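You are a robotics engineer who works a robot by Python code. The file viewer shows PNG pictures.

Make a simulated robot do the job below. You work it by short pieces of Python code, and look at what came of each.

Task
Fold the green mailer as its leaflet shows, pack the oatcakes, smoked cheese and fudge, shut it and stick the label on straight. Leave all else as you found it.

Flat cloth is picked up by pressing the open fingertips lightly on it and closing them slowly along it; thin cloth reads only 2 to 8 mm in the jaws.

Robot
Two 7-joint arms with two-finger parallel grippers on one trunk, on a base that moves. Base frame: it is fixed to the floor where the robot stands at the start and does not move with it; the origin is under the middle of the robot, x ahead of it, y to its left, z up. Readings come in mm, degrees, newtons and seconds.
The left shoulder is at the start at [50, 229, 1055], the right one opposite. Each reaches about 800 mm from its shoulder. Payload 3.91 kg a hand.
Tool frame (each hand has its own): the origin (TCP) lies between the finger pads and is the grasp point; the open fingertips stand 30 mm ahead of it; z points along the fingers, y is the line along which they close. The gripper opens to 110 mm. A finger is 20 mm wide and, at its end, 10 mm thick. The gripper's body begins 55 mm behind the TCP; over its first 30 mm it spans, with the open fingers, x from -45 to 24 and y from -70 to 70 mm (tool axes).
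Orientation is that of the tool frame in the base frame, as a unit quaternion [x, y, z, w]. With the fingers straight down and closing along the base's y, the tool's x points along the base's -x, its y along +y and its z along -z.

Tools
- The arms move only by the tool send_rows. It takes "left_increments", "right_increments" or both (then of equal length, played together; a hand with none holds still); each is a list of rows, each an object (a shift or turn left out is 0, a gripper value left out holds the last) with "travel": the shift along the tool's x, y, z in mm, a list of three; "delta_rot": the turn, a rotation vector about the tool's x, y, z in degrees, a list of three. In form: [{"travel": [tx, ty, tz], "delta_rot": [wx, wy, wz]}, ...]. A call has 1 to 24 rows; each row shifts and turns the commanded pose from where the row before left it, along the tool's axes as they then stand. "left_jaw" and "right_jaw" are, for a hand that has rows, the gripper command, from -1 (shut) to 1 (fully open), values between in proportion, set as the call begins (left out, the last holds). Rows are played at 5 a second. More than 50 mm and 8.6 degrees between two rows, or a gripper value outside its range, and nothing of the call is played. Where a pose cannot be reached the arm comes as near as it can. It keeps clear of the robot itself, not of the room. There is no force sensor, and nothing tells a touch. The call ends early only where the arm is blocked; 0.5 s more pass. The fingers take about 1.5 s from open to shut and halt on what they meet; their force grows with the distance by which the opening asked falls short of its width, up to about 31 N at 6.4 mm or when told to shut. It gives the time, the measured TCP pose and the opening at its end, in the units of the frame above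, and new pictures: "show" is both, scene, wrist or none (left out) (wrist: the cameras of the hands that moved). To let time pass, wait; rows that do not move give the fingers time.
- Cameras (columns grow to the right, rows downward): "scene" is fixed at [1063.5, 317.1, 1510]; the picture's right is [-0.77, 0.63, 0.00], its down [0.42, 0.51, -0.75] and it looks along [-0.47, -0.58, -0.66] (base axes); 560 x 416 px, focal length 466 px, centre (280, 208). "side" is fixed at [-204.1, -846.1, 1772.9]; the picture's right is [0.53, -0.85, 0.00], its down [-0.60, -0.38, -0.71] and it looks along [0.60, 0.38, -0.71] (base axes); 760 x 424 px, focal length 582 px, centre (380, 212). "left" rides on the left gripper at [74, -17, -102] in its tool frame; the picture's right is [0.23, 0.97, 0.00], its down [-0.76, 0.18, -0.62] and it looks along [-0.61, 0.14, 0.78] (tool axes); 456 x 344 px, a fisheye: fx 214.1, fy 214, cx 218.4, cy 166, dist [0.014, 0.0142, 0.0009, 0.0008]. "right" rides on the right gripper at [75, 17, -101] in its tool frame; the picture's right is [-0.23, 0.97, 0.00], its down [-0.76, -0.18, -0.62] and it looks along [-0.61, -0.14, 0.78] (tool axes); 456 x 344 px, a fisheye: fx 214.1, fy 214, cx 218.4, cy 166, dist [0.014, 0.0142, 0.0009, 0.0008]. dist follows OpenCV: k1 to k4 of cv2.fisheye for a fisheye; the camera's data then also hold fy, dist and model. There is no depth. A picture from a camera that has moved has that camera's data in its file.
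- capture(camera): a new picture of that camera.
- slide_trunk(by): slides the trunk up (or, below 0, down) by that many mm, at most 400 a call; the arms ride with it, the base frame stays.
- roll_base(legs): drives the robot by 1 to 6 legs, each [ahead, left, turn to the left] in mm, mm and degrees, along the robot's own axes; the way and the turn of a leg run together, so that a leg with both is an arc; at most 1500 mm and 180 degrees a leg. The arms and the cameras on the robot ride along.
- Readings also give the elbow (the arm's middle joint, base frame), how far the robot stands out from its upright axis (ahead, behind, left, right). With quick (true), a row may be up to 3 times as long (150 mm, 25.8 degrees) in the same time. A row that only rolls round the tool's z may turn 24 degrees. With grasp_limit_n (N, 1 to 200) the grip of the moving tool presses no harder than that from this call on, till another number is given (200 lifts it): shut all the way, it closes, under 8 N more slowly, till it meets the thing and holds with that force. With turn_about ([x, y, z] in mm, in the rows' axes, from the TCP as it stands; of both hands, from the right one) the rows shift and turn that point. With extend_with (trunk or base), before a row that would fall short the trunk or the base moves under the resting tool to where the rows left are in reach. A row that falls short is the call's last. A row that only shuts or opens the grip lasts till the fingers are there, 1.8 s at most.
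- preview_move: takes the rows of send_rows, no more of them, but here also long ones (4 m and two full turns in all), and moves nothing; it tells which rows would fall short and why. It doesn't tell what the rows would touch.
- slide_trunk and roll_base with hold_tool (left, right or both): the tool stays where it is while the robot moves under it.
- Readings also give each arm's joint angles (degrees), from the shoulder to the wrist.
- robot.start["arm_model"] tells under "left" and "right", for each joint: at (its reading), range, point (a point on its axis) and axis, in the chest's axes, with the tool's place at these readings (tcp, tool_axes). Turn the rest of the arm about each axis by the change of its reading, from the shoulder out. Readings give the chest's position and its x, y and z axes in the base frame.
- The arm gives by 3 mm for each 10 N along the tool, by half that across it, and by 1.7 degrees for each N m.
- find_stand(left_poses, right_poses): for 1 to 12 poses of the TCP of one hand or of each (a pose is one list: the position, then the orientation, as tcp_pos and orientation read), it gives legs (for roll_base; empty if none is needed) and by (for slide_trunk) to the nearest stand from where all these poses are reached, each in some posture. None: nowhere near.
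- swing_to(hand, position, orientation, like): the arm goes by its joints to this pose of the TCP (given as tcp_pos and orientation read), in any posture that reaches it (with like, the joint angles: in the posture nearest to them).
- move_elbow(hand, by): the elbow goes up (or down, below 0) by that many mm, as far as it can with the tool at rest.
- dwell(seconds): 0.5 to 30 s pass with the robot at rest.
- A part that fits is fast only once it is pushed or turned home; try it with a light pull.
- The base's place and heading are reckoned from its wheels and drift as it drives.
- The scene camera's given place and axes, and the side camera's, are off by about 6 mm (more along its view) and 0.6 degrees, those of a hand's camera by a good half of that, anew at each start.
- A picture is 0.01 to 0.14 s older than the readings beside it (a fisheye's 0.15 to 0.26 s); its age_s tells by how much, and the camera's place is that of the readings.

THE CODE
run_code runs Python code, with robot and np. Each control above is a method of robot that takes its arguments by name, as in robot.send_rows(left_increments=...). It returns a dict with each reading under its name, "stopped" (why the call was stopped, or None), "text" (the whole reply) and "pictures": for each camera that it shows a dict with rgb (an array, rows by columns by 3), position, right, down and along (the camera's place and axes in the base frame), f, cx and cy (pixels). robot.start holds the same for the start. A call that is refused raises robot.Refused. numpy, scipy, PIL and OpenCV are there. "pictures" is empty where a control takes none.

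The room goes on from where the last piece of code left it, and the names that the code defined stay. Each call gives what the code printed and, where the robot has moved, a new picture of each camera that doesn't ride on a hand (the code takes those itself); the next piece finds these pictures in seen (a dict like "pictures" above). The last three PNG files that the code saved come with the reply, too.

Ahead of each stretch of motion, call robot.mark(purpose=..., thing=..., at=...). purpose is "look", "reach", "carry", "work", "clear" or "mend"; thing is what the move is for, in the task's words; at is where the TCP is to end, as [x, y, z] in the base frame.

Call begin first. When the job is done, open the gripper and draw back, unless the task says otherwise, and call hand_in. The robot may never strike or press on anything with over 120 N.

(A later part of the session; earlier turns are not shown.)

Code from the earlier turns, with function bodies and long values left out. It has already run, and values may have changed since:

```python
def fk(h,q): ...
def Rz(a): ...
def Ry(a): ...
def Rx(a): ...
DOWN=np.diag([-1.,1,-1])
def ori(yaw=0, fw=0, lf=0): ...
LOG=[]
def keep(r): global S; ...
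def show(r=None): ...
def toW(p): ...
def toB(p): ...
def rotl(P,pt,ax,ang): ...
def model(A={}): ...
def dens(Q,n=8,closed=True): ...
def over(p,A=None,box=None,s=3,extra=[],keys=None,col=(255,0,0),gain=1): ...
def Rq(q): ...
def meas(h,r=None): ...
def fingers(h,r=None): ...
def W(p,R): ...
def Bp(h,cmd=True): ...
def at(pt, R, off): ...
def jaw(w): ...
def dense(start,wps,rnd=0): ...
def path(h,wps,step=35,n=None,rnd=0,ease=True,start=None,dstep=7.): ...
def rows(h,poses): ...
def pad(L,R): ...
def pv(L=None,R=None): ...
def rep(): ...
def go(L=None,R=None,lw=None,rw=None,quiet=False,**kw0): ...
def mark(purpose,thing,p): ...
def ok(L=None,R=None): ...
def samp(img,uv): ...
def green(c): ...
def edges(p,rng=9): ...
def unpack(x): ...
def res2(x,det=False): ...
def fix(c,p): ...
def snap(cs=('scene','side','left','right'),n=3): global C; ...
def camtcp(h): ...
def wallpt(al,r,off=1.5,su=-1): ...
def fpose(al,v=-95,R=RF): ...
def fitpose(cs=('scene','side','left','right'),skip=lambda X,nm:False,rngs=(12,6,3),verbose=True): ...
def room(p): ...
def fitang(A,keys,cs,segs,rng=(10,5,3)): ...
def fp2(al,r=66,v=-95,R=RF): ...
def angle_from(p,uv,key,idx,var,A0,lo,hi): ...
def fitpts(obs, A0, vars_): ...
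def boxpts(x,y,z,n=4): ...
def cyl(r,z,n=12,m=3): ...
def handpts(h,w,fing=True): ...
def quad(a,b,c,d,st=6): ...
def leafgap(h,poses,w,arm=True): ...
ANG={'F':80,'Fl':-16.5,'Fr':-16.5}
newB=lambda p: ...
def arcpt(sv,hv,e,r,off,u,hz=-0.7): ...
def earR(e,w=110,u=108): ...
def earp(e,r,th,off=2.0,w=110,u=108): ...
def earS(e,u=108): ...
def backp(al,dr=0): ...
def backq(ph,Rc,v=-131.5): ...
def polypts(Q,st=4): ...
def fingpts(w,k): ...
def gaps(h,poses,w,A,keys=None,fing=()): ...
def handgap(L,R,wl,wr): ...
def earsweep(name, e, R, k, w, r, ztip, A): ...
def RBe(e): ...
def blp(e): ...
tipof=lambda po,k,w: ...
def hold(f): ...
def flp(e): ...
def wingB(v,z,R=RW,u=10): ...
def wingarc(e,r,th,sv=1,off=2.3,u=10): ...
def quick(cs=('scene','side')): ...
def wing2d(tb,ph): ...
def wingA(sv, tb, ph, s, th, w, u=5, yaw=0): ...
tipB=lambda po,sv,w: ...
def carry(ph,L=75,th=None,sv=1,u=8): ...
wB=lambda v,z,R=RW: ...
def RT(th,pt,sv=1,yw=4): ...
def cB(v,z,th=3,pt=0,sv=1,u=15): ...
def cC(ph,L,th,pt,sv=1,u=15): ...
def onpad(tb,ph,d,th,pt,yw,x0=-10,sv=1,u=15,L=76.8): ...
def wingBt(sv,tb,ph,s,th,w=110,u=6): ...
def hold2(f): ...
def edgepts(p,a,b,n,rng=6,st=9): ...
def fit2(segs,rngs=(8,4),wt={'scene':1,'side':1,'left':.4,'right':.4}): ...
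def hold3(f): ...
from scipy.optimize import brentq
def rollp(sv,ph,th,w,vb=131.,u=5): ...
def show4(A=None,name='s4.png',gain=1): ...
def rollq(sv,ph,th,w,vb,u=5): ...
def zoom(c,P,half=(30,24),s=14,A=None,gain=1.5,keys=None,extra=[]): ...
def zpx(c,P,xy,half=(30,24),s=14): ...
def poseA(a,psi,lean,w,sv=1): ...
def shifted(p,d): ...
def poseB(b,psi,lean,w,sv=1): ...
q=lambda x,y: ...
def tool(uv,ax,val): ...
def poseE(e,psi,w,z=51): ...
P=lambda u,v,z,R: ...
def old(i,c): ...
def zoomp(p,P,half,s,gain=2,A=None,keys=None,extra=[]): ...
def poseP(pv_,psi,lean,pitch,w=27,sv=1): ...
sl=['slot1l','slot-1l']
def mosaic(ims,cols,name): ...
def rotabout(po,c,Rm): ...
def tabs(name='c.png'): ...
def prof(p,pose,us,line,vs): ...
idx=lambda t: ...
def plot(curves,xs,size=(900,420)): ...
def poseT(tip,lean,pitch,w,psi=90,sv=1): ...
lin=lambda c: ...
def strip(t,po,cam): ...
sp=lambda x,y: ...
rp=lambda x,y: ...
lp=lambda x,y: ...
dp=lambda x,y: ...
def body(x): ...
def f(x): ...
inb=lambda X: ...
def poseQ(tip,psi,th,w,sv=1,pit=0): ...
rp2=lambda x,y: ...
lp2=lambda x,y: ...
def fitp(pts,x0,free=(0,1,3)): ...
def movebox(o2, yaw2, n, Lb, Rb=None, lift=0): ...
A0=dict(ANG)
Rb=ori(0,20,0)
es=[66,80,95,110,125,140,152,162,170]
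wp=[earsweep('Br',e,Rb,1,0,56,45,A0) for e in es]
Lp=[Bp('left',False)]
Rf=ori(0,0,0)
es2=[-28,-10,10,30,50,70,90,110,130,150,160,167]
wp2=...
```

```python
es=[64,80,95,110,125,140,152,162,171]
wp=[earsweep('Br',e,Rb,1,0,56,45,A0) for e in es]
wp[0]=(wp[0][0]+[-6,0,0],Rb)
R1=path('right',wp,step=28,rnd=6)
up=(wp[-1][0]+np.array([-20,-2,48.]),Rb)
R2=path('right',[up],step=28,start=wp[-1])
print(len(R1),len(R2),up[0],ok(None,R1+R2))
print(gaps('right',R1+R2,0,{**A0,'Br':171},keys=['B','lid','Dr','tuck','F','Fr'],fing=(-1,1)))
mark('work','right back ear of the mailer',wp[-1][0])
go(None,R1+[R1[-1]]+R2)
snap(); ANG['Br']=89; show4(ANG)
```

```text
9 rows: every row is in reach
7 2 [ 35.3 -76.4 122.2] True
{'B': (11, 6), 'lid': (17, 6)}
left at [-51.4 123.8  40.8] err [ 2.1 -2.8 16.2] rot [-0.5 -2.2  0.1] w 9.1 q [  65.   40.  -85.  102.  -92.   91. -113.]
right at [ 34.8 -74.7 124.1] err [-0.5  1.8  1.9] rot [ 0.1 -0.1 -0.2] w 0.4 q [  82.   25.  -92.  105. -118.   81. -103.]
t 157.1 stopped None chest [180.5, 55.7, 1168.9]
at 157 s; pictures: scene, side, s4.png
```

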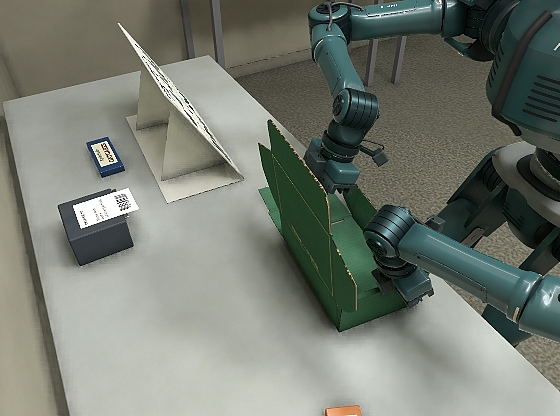

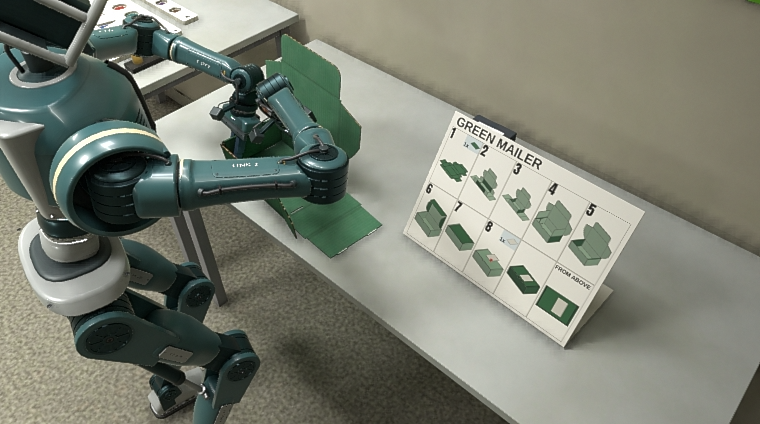

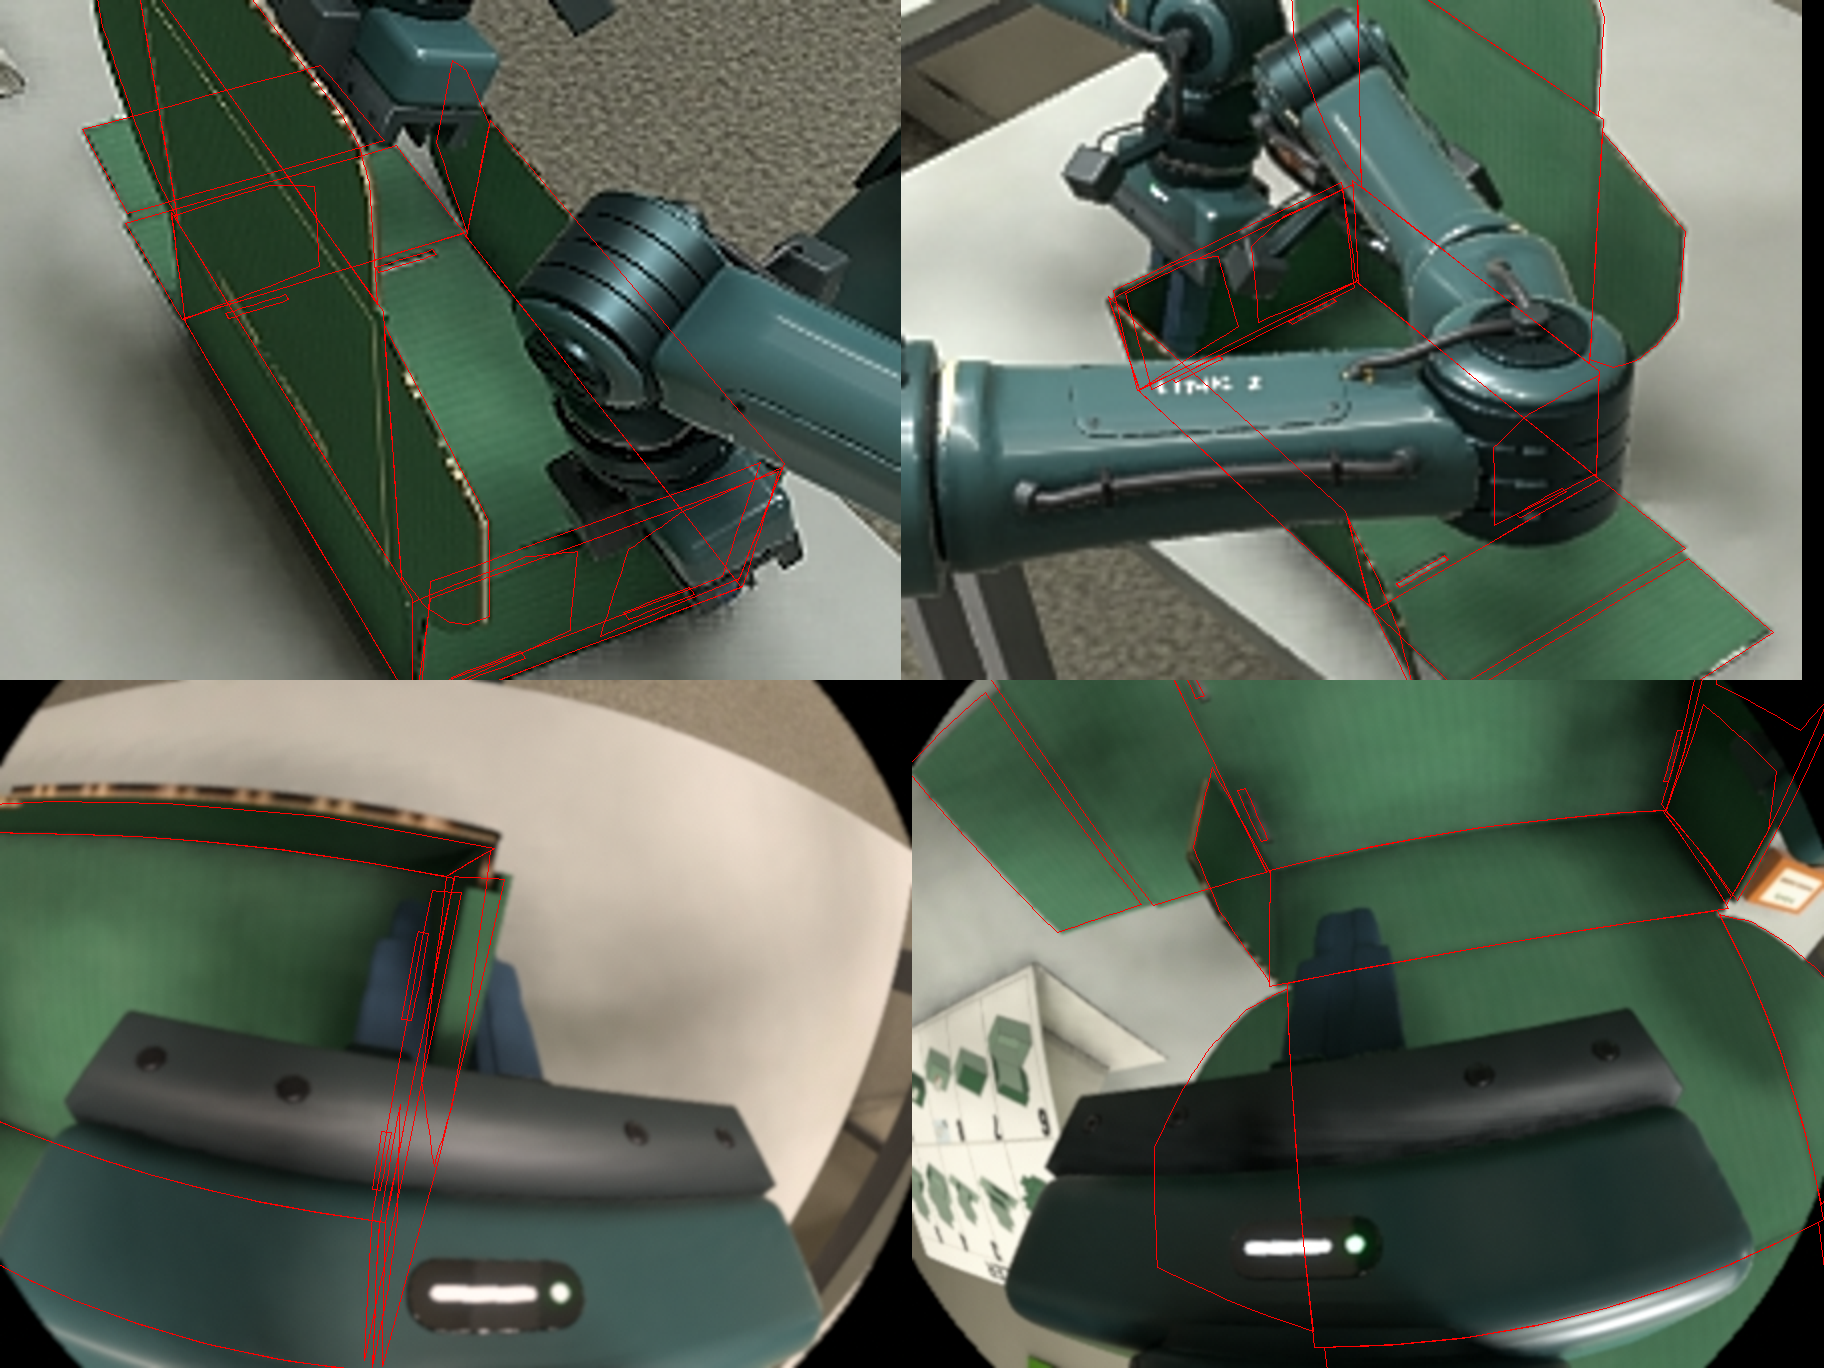

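```python
snap(n=8)
mosaic([zoom('right',(43,118,0),(20,16),22,gain=3.2),zoom('right',(43,118,0),(20,16),22,gain=3.2,A=ANG,keys=sl+['base']),zoom('right',(43,-118,0),(20,16),22,gain=2),zoom('left',(-80,123,76),(25,20),17.6,gain=2.5)],2,'c.png')
```

```text
at 157 s; pictures: c.png
```

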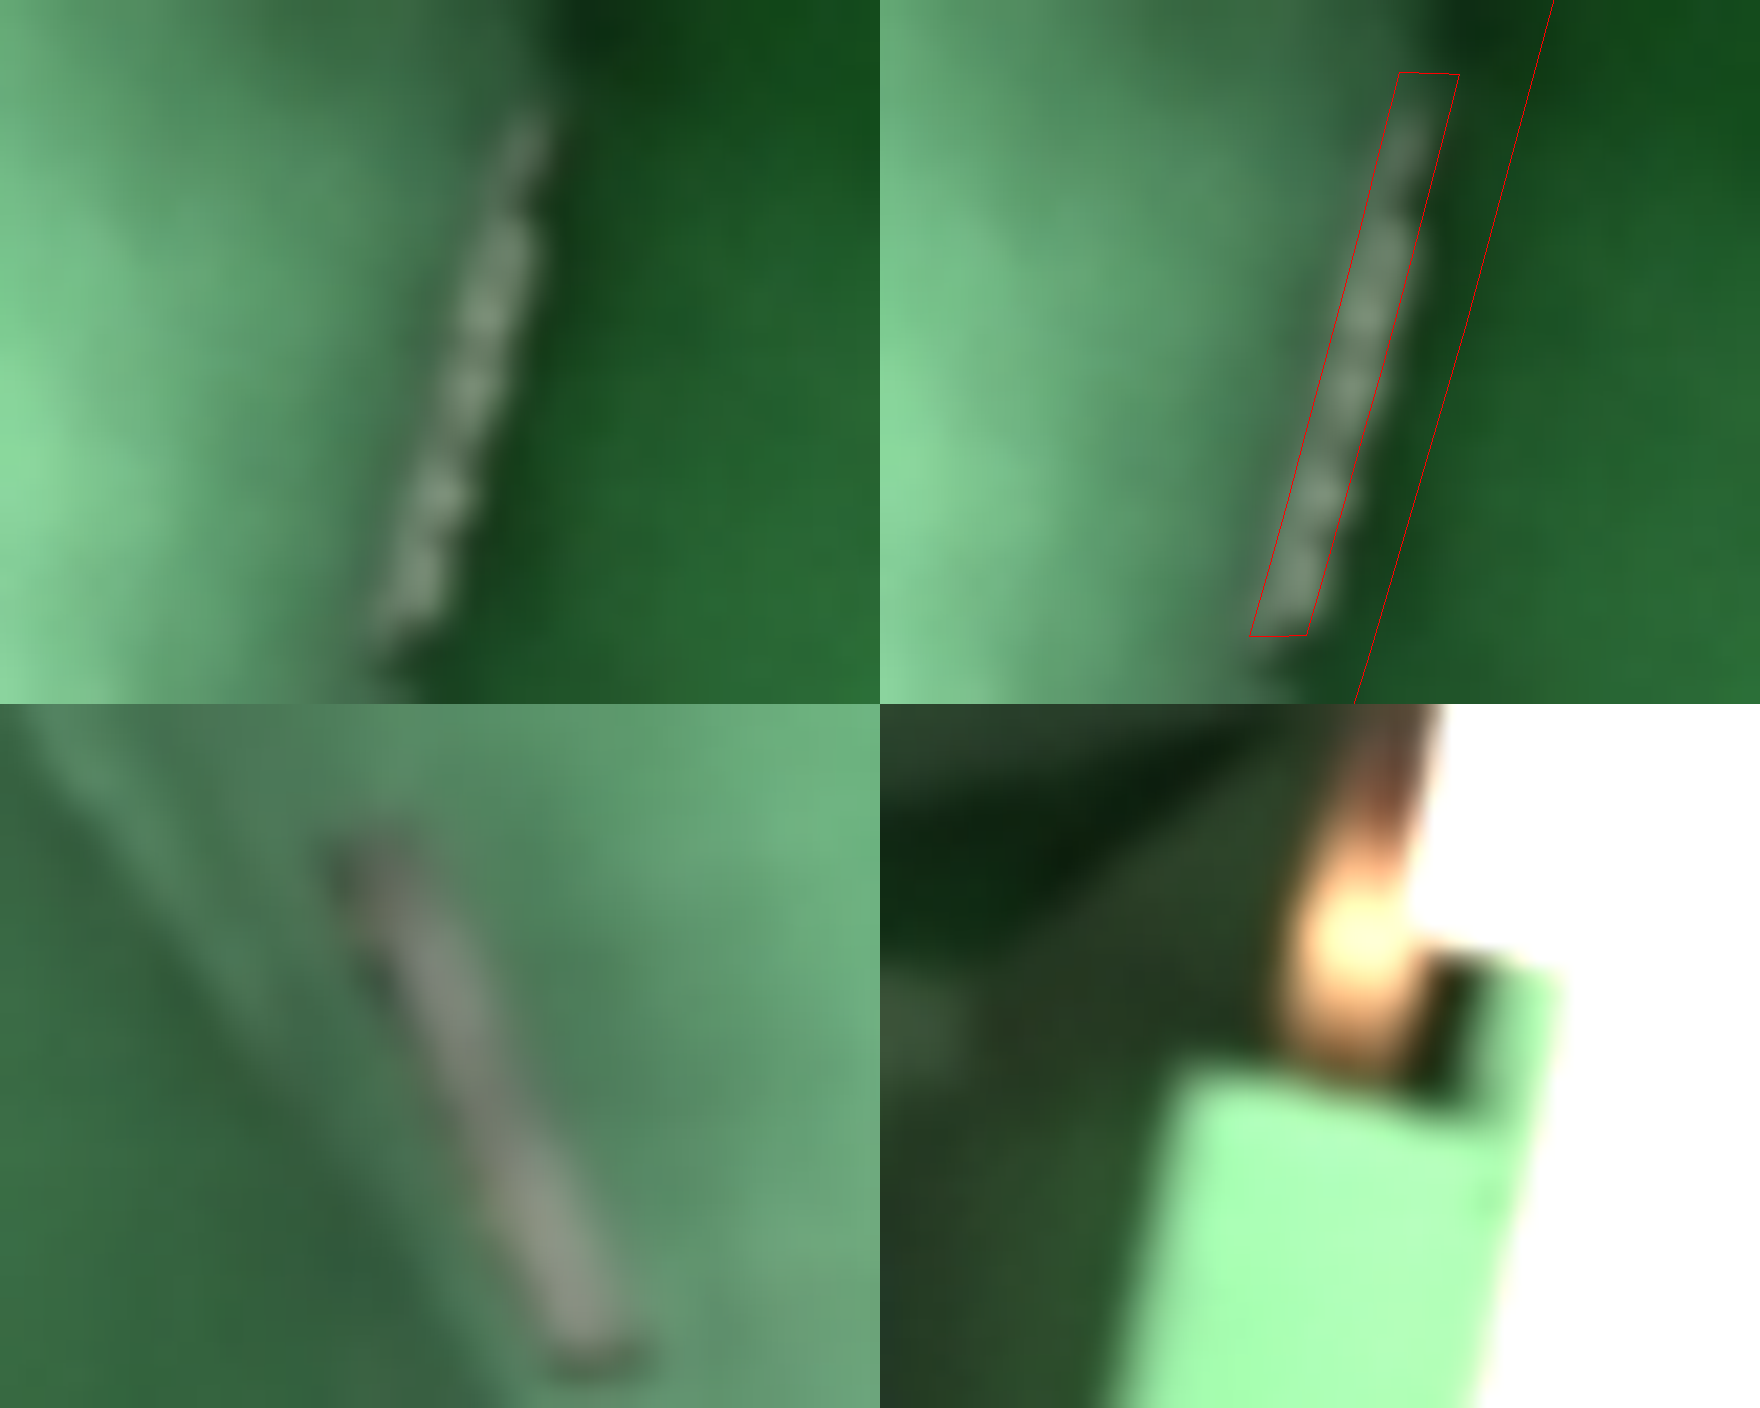

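```python
A0=dict(ANG); A0['Br']=88; ANG['Br']=88
es2=[-34,-10,15,40,65,90,110,130,148,160,169]
wp2=[earsweep('Fr',e,Rf,1,0,55,45,A0) for e in es2]
w0=wp2[0][0]
app=[(np.array([-85,-135,128.]),ori(0,4,0)),(w0+[-3,2,42],Rf),(w0+[-2,1,0],Rf)]
R1=path('right',app,step=40,rnd=14)
R2=path('right',wp2[1:],step=28,rnd=6,start=app[-1])
up=(wp2[-1][0]+np.array([10,-6,48.]),Rf)
R3=path('right',[up],step=28,start=wp2[-1])
print(gaps('right',R1,0,A0,fing=(-1,1)),len(R1),len(R2),len(R3),ok(None,R1+R2+R3))
print(gaps('right',R2+R3,0,{**A0,'Fr':169},keys=['B','lid','Dr','tuck','F','Br'],fing=(-1,1)))
for p,R in R1+R2+R3: print(p)
```

```text
18 rows: every row is in reach
{'F': (18, 3), 'Fr': (16, 6)} 7 9 2 True
{'F': (13, 8)}
[ 18.4 -84.7 123. ]
[ -15.5 -101.2  124.6]
[ -49.4 -117.7  126.3]
[ -83.1 -134.4  127.2]
[-114.6 -153.9  120.2]
[-129.5 -164.3   93. ]
[-129.1 -164.8   74.2]
[-118.7 -172.    74.1]
[ -95.9 -182.7   74. ]
[ -70.8 -182.8   74. ]
[ -48.6 -171.2   74.4]
[ -34.3 -150.7   74.8]
[ -28.3 -126.3   75.3]
[ -34.6 -101.9   75.7]
[-51.3 -82.9  75.8]
[-62.1 -76.3  75.8]
[-57.1 -79.3  99.8]
[-52.1 -82.3 123.8]
at 157 s; pictures: scene, side
```

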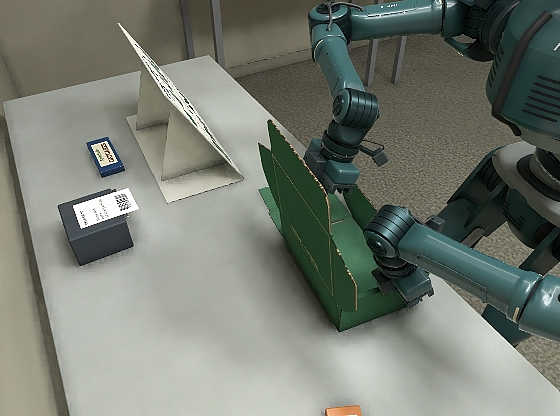

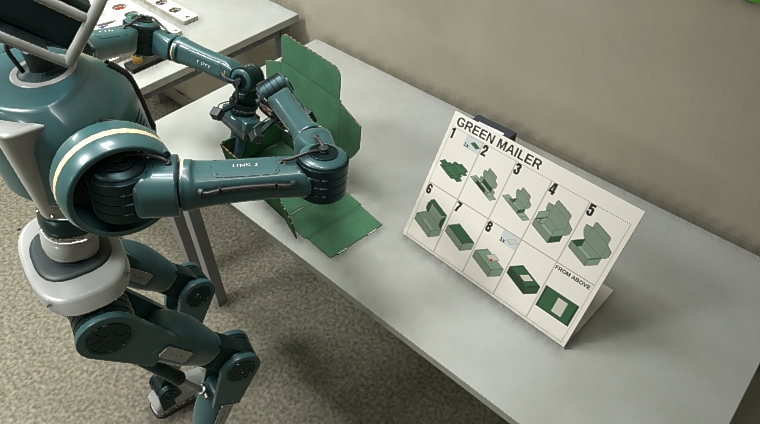

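```python
mark('work','right front ear of the mailer',wp2[-1][0])
go(None,R1+R2+[R2[-1]]+R3)
snap(); ANG['Fr']=88; show4(ANG)
```

```text
left at [-51.1 123.3  40.5] err [ 2.5 -3.3 15.9] rot [-0.4 -2.2  0.2] w 9.2 q [  64.   39.  -85.  102.  -92.   90. -114.]
right at [-53.2 -83.  124.1] err [-1.  -0.7  0.3] rot [0.  0.  0.1] w 0.4 q [  80.   28.  -90.  111. -100.   89. -102.]
t 161.7 stopped None chest [180.8, 55.1, 1171.4]
at 162 s; pictures: scene, side, s4.png
```

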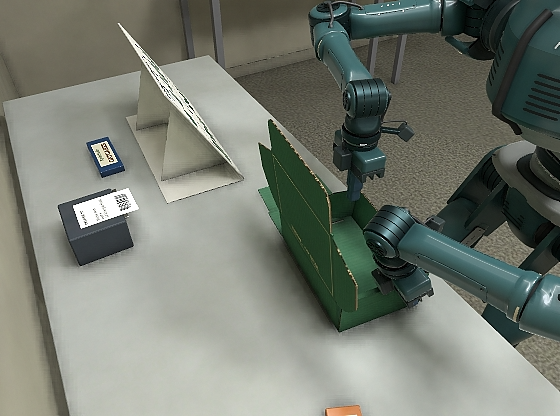

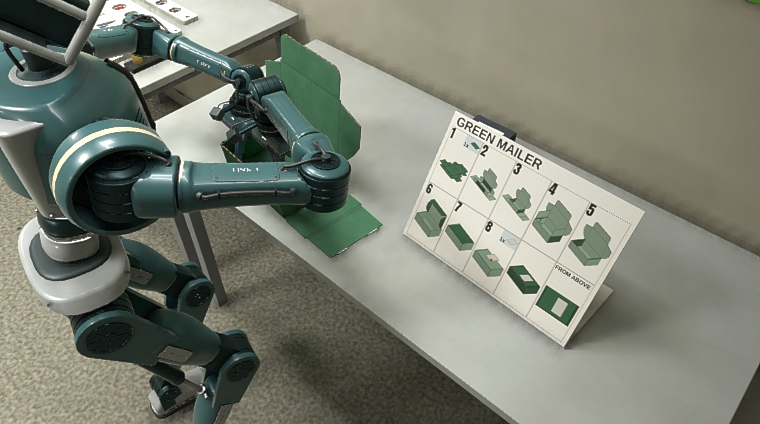

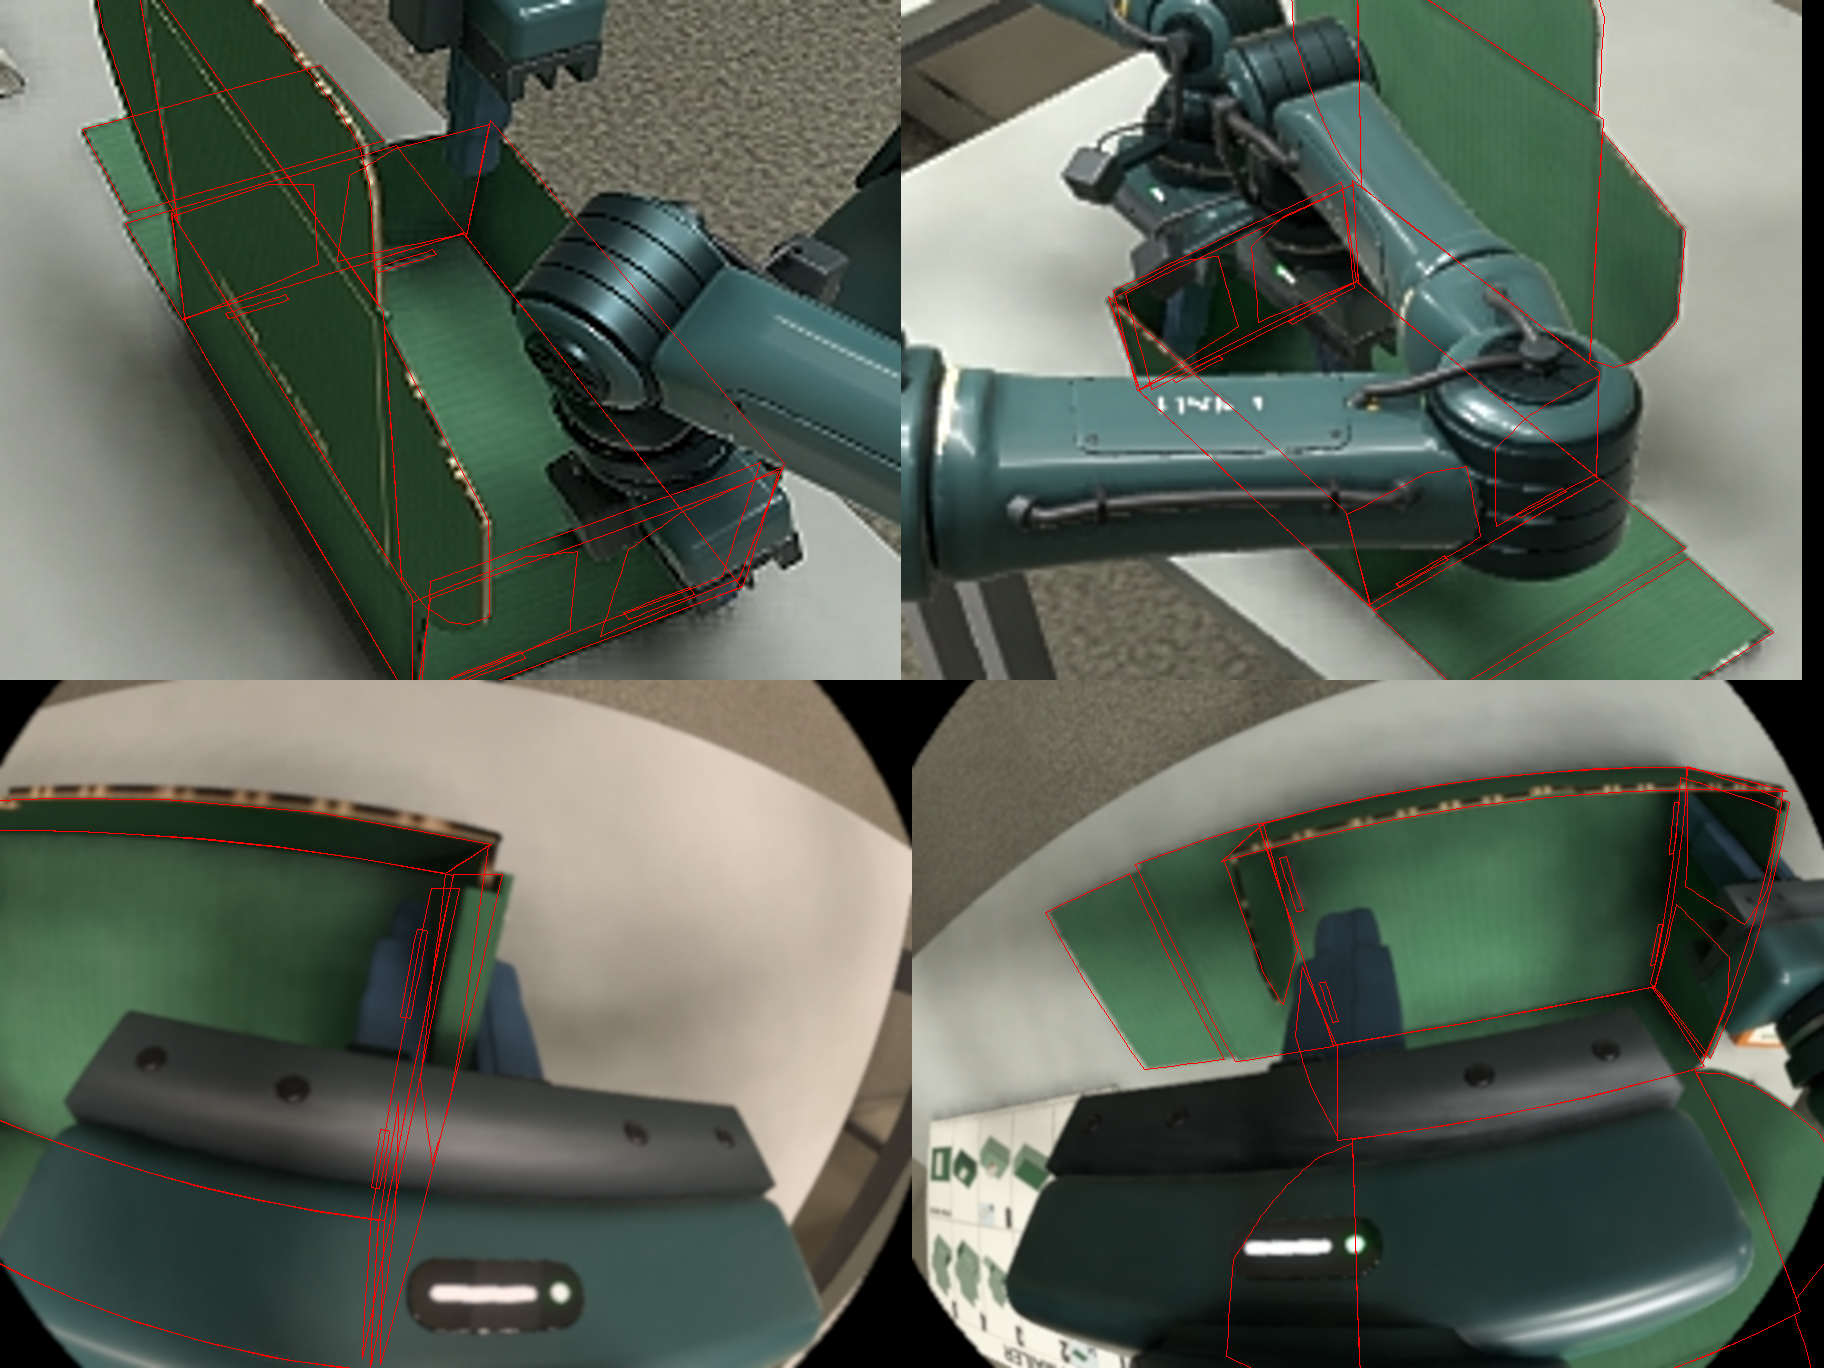

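```python
pm,Rm=Bp('left',False); pc,Rc=Bp('left')
Lpress=(pc.copy(),Rc.copy())
tgt=(np.array([pm[0],123.6,pm[2]+3.5]),Rm)
mark('work','left inner wall: check that its tabs hold',tgt[0])
L=[(pc,Rc),(pc,Rc)]+path('left',[tgt],n=3)+[tgt]*2
go(L,None,lw=25)
snap(n=6); show4(None)
mosaic([zoom('right',(0,118,20),(50,40),8.8,gain=3),zoom('right',(0,118,20),(50,40),8.8,gain=3,A=ANG,keys=sl+['base','Il','Sl']),zoom('left',(-50,123,50),(50,40),8.8,gain=2.5),zoom('left',(-50,123,50),(50,40),8.8,gain=2.5,A=ANG,keys=sl+['base','Il','Sl'])],2,'c.png')
```

```text
left at [-51.4 123.1  43.3] err [-0.4 -0.5 -0.7] rot [-0.3  0.2  0. ] w 25.2 q [  65.   40.  -85.  102.  -92.   91. -113.]
right at [-50.1 -82.4 123.7] err [ 2.  -0.  -0.1] rot [-0.   0.1  0.1] w 0.4 q [  80.   27.  -90.  111. -100.   89. -102.]
t 163.5 stopped None chest [182.4, 55.8, 1172.1]
at 164 s; pictures: scene, side, s4.png, c.png
```

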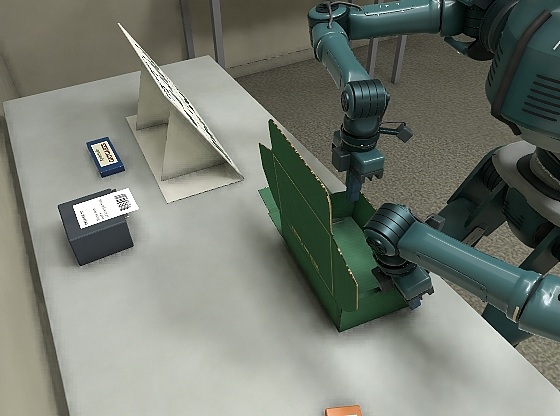

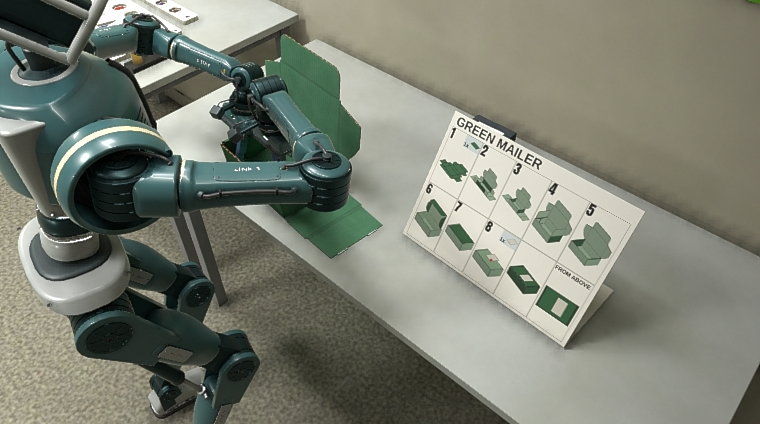

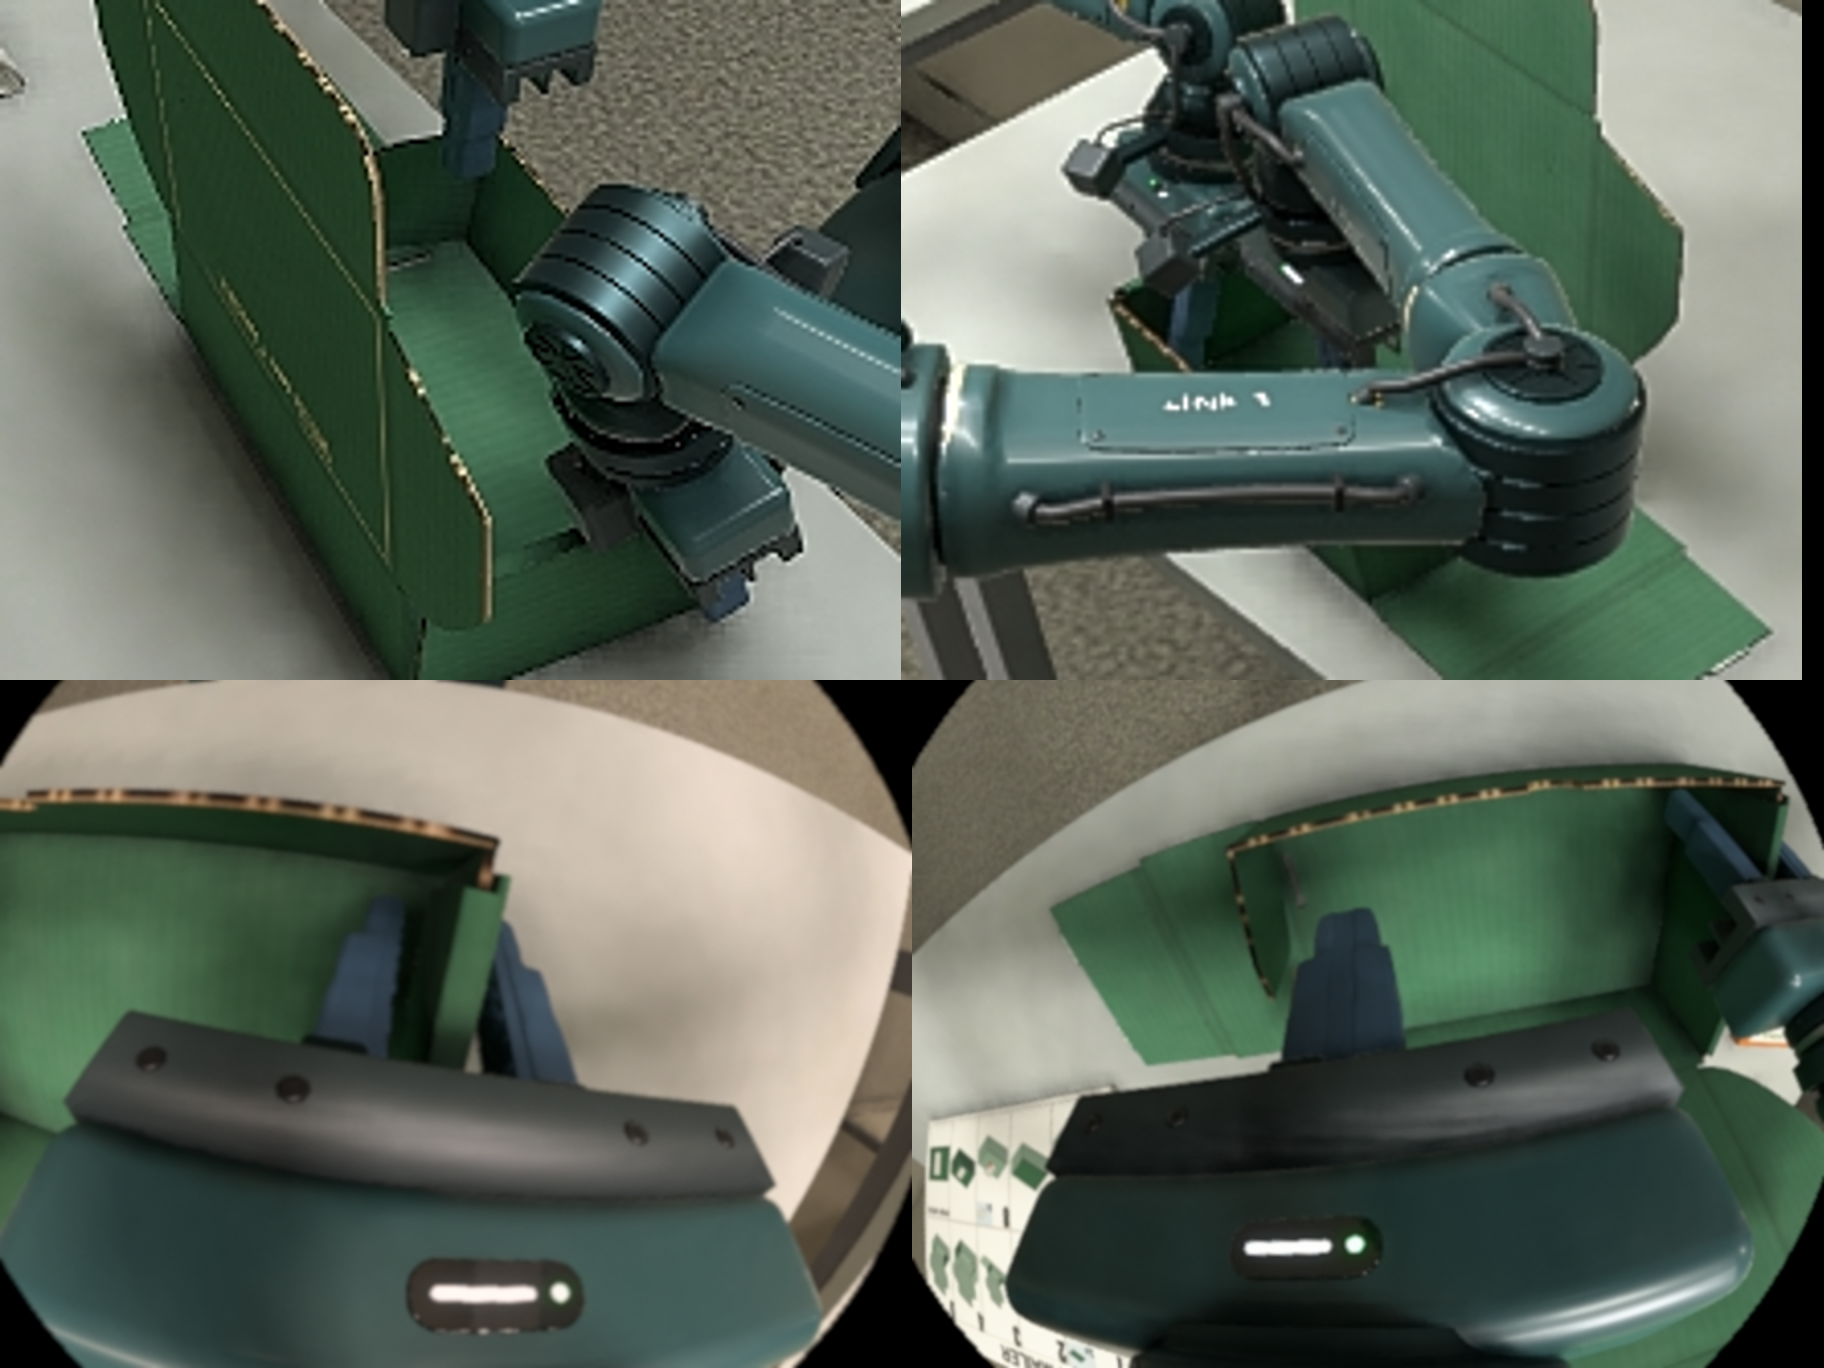

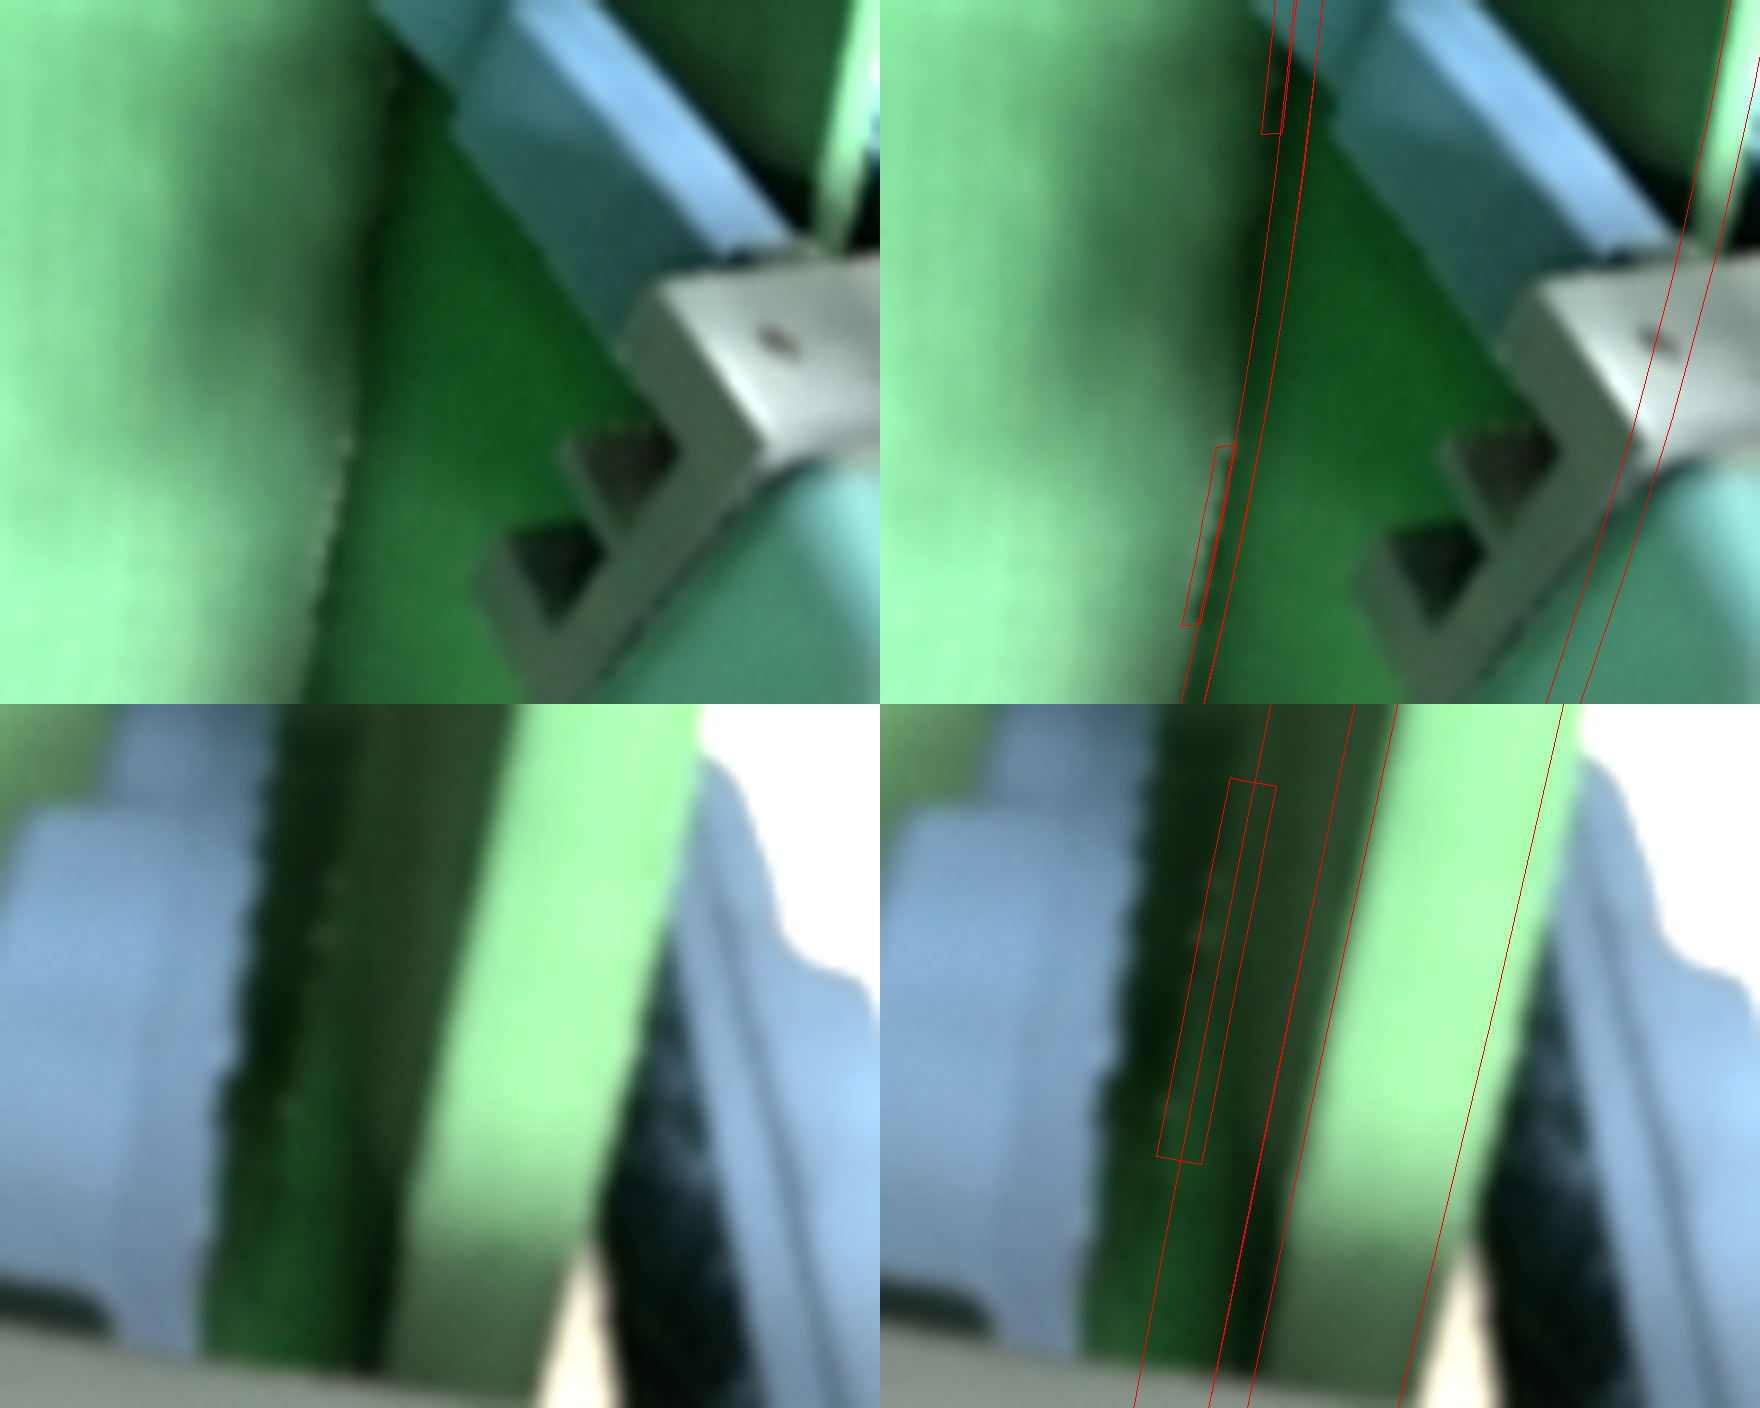

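```python
def wingG(sv,tb,ph,s,th,w,u,pit=0,gap=1.4):
    # inner finger's back touches the inner wall's outer face, its tip s from the spine; top leaned outward by th, toward the lid by pit
    R=Rx(-sv*th)@Ry(pit)@DOWN
    h1,h2,d,n=wing2d(tb,ph); d3=np.array([0,sv*d[0],d[1]]); n3=np.array([0,sv*n[0],n[1]]); H=np.array([0,sv*h2[0],h2[1]])
    k=-sv; tips=np.array([[x,k*(w/2+y),30.] for x in(-10,10) for y in(0,10)])@R.T
    back=np.array([[x,k*(w/2+(10 if z>5 else 16)),z] for x in(-10,10) for z in np.arange(28,-56,-2.)])@R.T
    ref=tips[np.argmin(tips@n3+1e-3*(-tips@d3))]
    p=H+s*d3-ref; p[0]=u-(R@[0,0,30])[0]
    Q=np.vstack([tips,back])+p; sel=(Q-H)@d3<=77.5
    p=p+n3*(gap-((Q[sel]-H)@n3).min())
    return p,R
def tipBG(po,sv,w):
    T=np.array([[x,sv*w/2,30.] for x in(-10,10)])@po[1].T+po[0]; return T[np.argmin(sv*T[:,1])]
def rollG(sv,ph,th,w,vb,u,pit):
    f=lambda s_:sv*tipBG(wingG(sv,90,ph,s_,th,w,u,pit),sv,w)[1]-vb
    s_=brentq(f,10,76); return wingG(sv,90,ph,s_,th,w,u,pit),round(s_,1)
sv=-1
for tb,ph,s,th,pit in[(10,0,62,45,0),(20,0,60,45,0),(35,0,58,45,3),(50,0,56,45,7),(65,0,55,45,11),(80,0,55,44,15),(90,5,55,42,18),(90,25,55,38,20),(90,45,54,35,20),(90,58,52,32,20)]:
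    po=wingG(sv,tb,ph,s,th,0,-50,pit); A={**ANG,'Sr':tb,'Ir':ph}
    print(tb,ph,po[0],gaps('right',[po],0,A),leafgap('right',[po],0))
print()
for ph,th,w in[(58,32,66),(70,30,66),(85,27,66),(100,23,64),(115,18,58),(130,13,50),(145,8,40),(160,4,28),(170,2,19),(176,0,14)]:
    try:
        po,s=rollG(sv,ph,th,w,130,-55,20); A={**ANG,'Sr':90,'Ir':ph}
        print(ph,th,w,s,po[0],tipBG(po,sv,w),gaps('right',[po],w,A),gaps('right',[po],w,A,keys=['F','Fr'],fing=(-1,1)))
    except Exception as e: print(ph,e)
# what the left hand did when it rolled its wall
for r in LOG:
    if 95<r['time']<135:
        p,R=meas('left',r); print(round(r['time'],1),toB(p),r['left_gripper_width'])
```

```text
10 0 [ -50.  -301.6   27.5] {} (112, 176)
20 0 [ -50.  -294.1   54.7] {} (125, 175)
35 0 [ -48.4 -274.1   91.5] {} (138, 182)
50 0 [ -46.3 -247.   121.6] {} (150, 182)
65 0 [ -44.3 -215.9  141.1] {} (157, 176)
80 0 [ -42.2 -180.9  153.2] {} (163, 169)
90 5 [ -40.7 -150.9  156.5] {} (163, 170)
90 25 [ -39.7 -129.9  153.8] {} (167, 176)
90 45 [ -39.7 -112.5  143.6] {} (176, 186)
90 58 [ -39.7 -104.5  134.2] {} (183, 192)

58 32 66 68.2 [ -44.7 -118.8  125.2] [ -45.6 -130.    81. ] {} {'Fr': (8, 0)}
70 30 66 52.8 [ -44.7 -117.2  113.8] [ -45.6 -130.    69.9] {} {'F': (25, 0), 'Fr': (6, 0)}
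85 27 66 50.4 [ -44.7 -114.9  101.9] [ -45.6 -130.    58.8] {} {'F': (24, 0), 'Fr': (6, 0)}
100 23 64 50.1 [ -44.7 -112.9   91.6] [ -45.6 -130.    50. ] {} {'F': (23, 0), 'Fr': (6, 0)}
115 18 58 49.3 [ -44.7 -112.2   83.1] [ -45.6 -130.    44.1] {} {'F': (22, 0), 'Fr': (6, 0)}
130 13 50 48.9 [ -44.7 -112.8   75.6] [ -45.6 -130.    39.1] {} {'F': (21, 0), 'Fr': (6, 0)}
145 8 40 48.4 [ -44.7 -114.6   69.5] [ -45.6 -130.    35.5] {'Ir': (25, 0)} {'F': (20, 0), 'Fr': (6, 0)}
160 4 28 46.0 [ -44.7 -118.2   66.9] [ -45.6 -130.    34.3] {'Sr': (24, 0), 'Ir': (24, 0)} {'F': (20, 0), 'Fr': (6, 0)}
170 2 19 38.2 [ -44.7 -121.6   72.3] [ -45.6 -130.    40.4] {} {'F': (20, 0), 'Fr': (6, 0)}
176 0 14 23.0 [ -44.7 -123.    86.8] [ -45.6 -130.    55.2] {} {'F': (21, 0), 'Fr': (5, 0)}
95.5 [ 25.  207.6  36.4] 110.1
99.6 [ 19.5 145.3 114.2] 110.1
101.6 [ 15.5 201.7  31.3] 110.1
104.2 [  2.1 199.1  43.1] 110.1
106.4 [ 20.9 212.2 103.4] 110.1
108.9 [ 13.3  73.2 176.3] 110.1
110.5 [ 11.9  34.6 173.9] 109.6
112.0 [ 11.3  22.  170.8] 110.1
113.7 [ 12.2  50.2 137.6] 15.5
114.8 [  9.3  49.2 134.3] 16.1
117.3 [10.6 47.5 95.8] 69.5
119.0 [ 9.1 45.3 91.7] 61.3
120.4 [  9.3  52.7 103.5] 61.4
122.4 [-80.   46.3  98.9] 87.8
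124.5 [-53.2  37.4  84. ] 88.6
126.7 [-8.2 52.7 58.6] 37.1
127.9 [-4.4 64.9 52.8] 8.7
129.1 [-3.4 63.8 51.3] 24.6
130.7 [-31.6  63.   51.2] 53.9
132.4 [-34.5  65.1  35.2] 19.6
134.7 [-34.3  49.5  48.8] 26.9
at 164 s; pictures: none, as the robot has not moved
```

```python
Lh=Bp('left'); Lh=(Lh[0].copy(),Lh[1].copy())
piv=(0,127.4,-2.8)
def Lt(a,dz=-0.7): 
    p,R=rotabout(Lh,piv,Rx(-a)); return p+[0,0,dz*min(1,a/2)],R
R45=ori(0,0,45)
pre=at((-50,-308,15),R45,(0,0,30))
wps=[at((-51,-170,104),ori(0,0,18),(0,0,30)),at((-50,-296,84),ori(0,0,42),(0,0,30)),at((-50,-311,50),R45,(0,0,30)),pre]
R1=path('right',wps,step=42,rnd=14)
n=len(R1); L1=[Lh]*3+[Lt(a) for a in(0.7,2.2,4,5.8,7)]
print(n,ok(L1,R1),leafgap('right',R1,0),handgap(L1,R1,9,0))
for (p,R) in R1: print(p+R@[0,0,30])
mark('reach','right side wall of the mailer',pre[0])
go(L1,R1,lw=0)
snap(); show4(None)
```

```text
9 rows: right hand would fall short: row 8, 9 (row 8: joint 7 at its end (1 is at the shoulder); short by 9.0 mm and 1.0 degrees; another posture of the arm reaches the last pose; with extend_with the robot looks for a place from which the rows are in reach)
9 False (117, 188) 106
[-51.9 -98.8  95.5]
[ -51.5 -131.6   99.2]
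[ -51.1 -164.5  102.9]
[ -50.8 -199.3   98.9]
[ -50.5 -234.6   93.1]
[ -50.2 -270.2   87.7]
[ -50.  -300.7   73.1]
[ -50.  -309.7   35.2]
[ -50. -308.   15.]
left at [-51.6 129.2  43.4] err [-0.5 -0.1 -0. ] rot [0.1 0.1 0. ] w 9.3 q [  63.   44.  -83.  104.  -90.   86. -118.]
right at [ -52.3 -328.3   64. ] err [-2.3  0.9 27.8] rot [-0.4  0.5 -0.5] w 0.4 q [  14.   46.   -6.   91.  -88.   98. -172.]
t 167.4 stopped None chest [182.7, 55.5, 1169.2]
at 167 s; pictures: scene, side, s4.png
```

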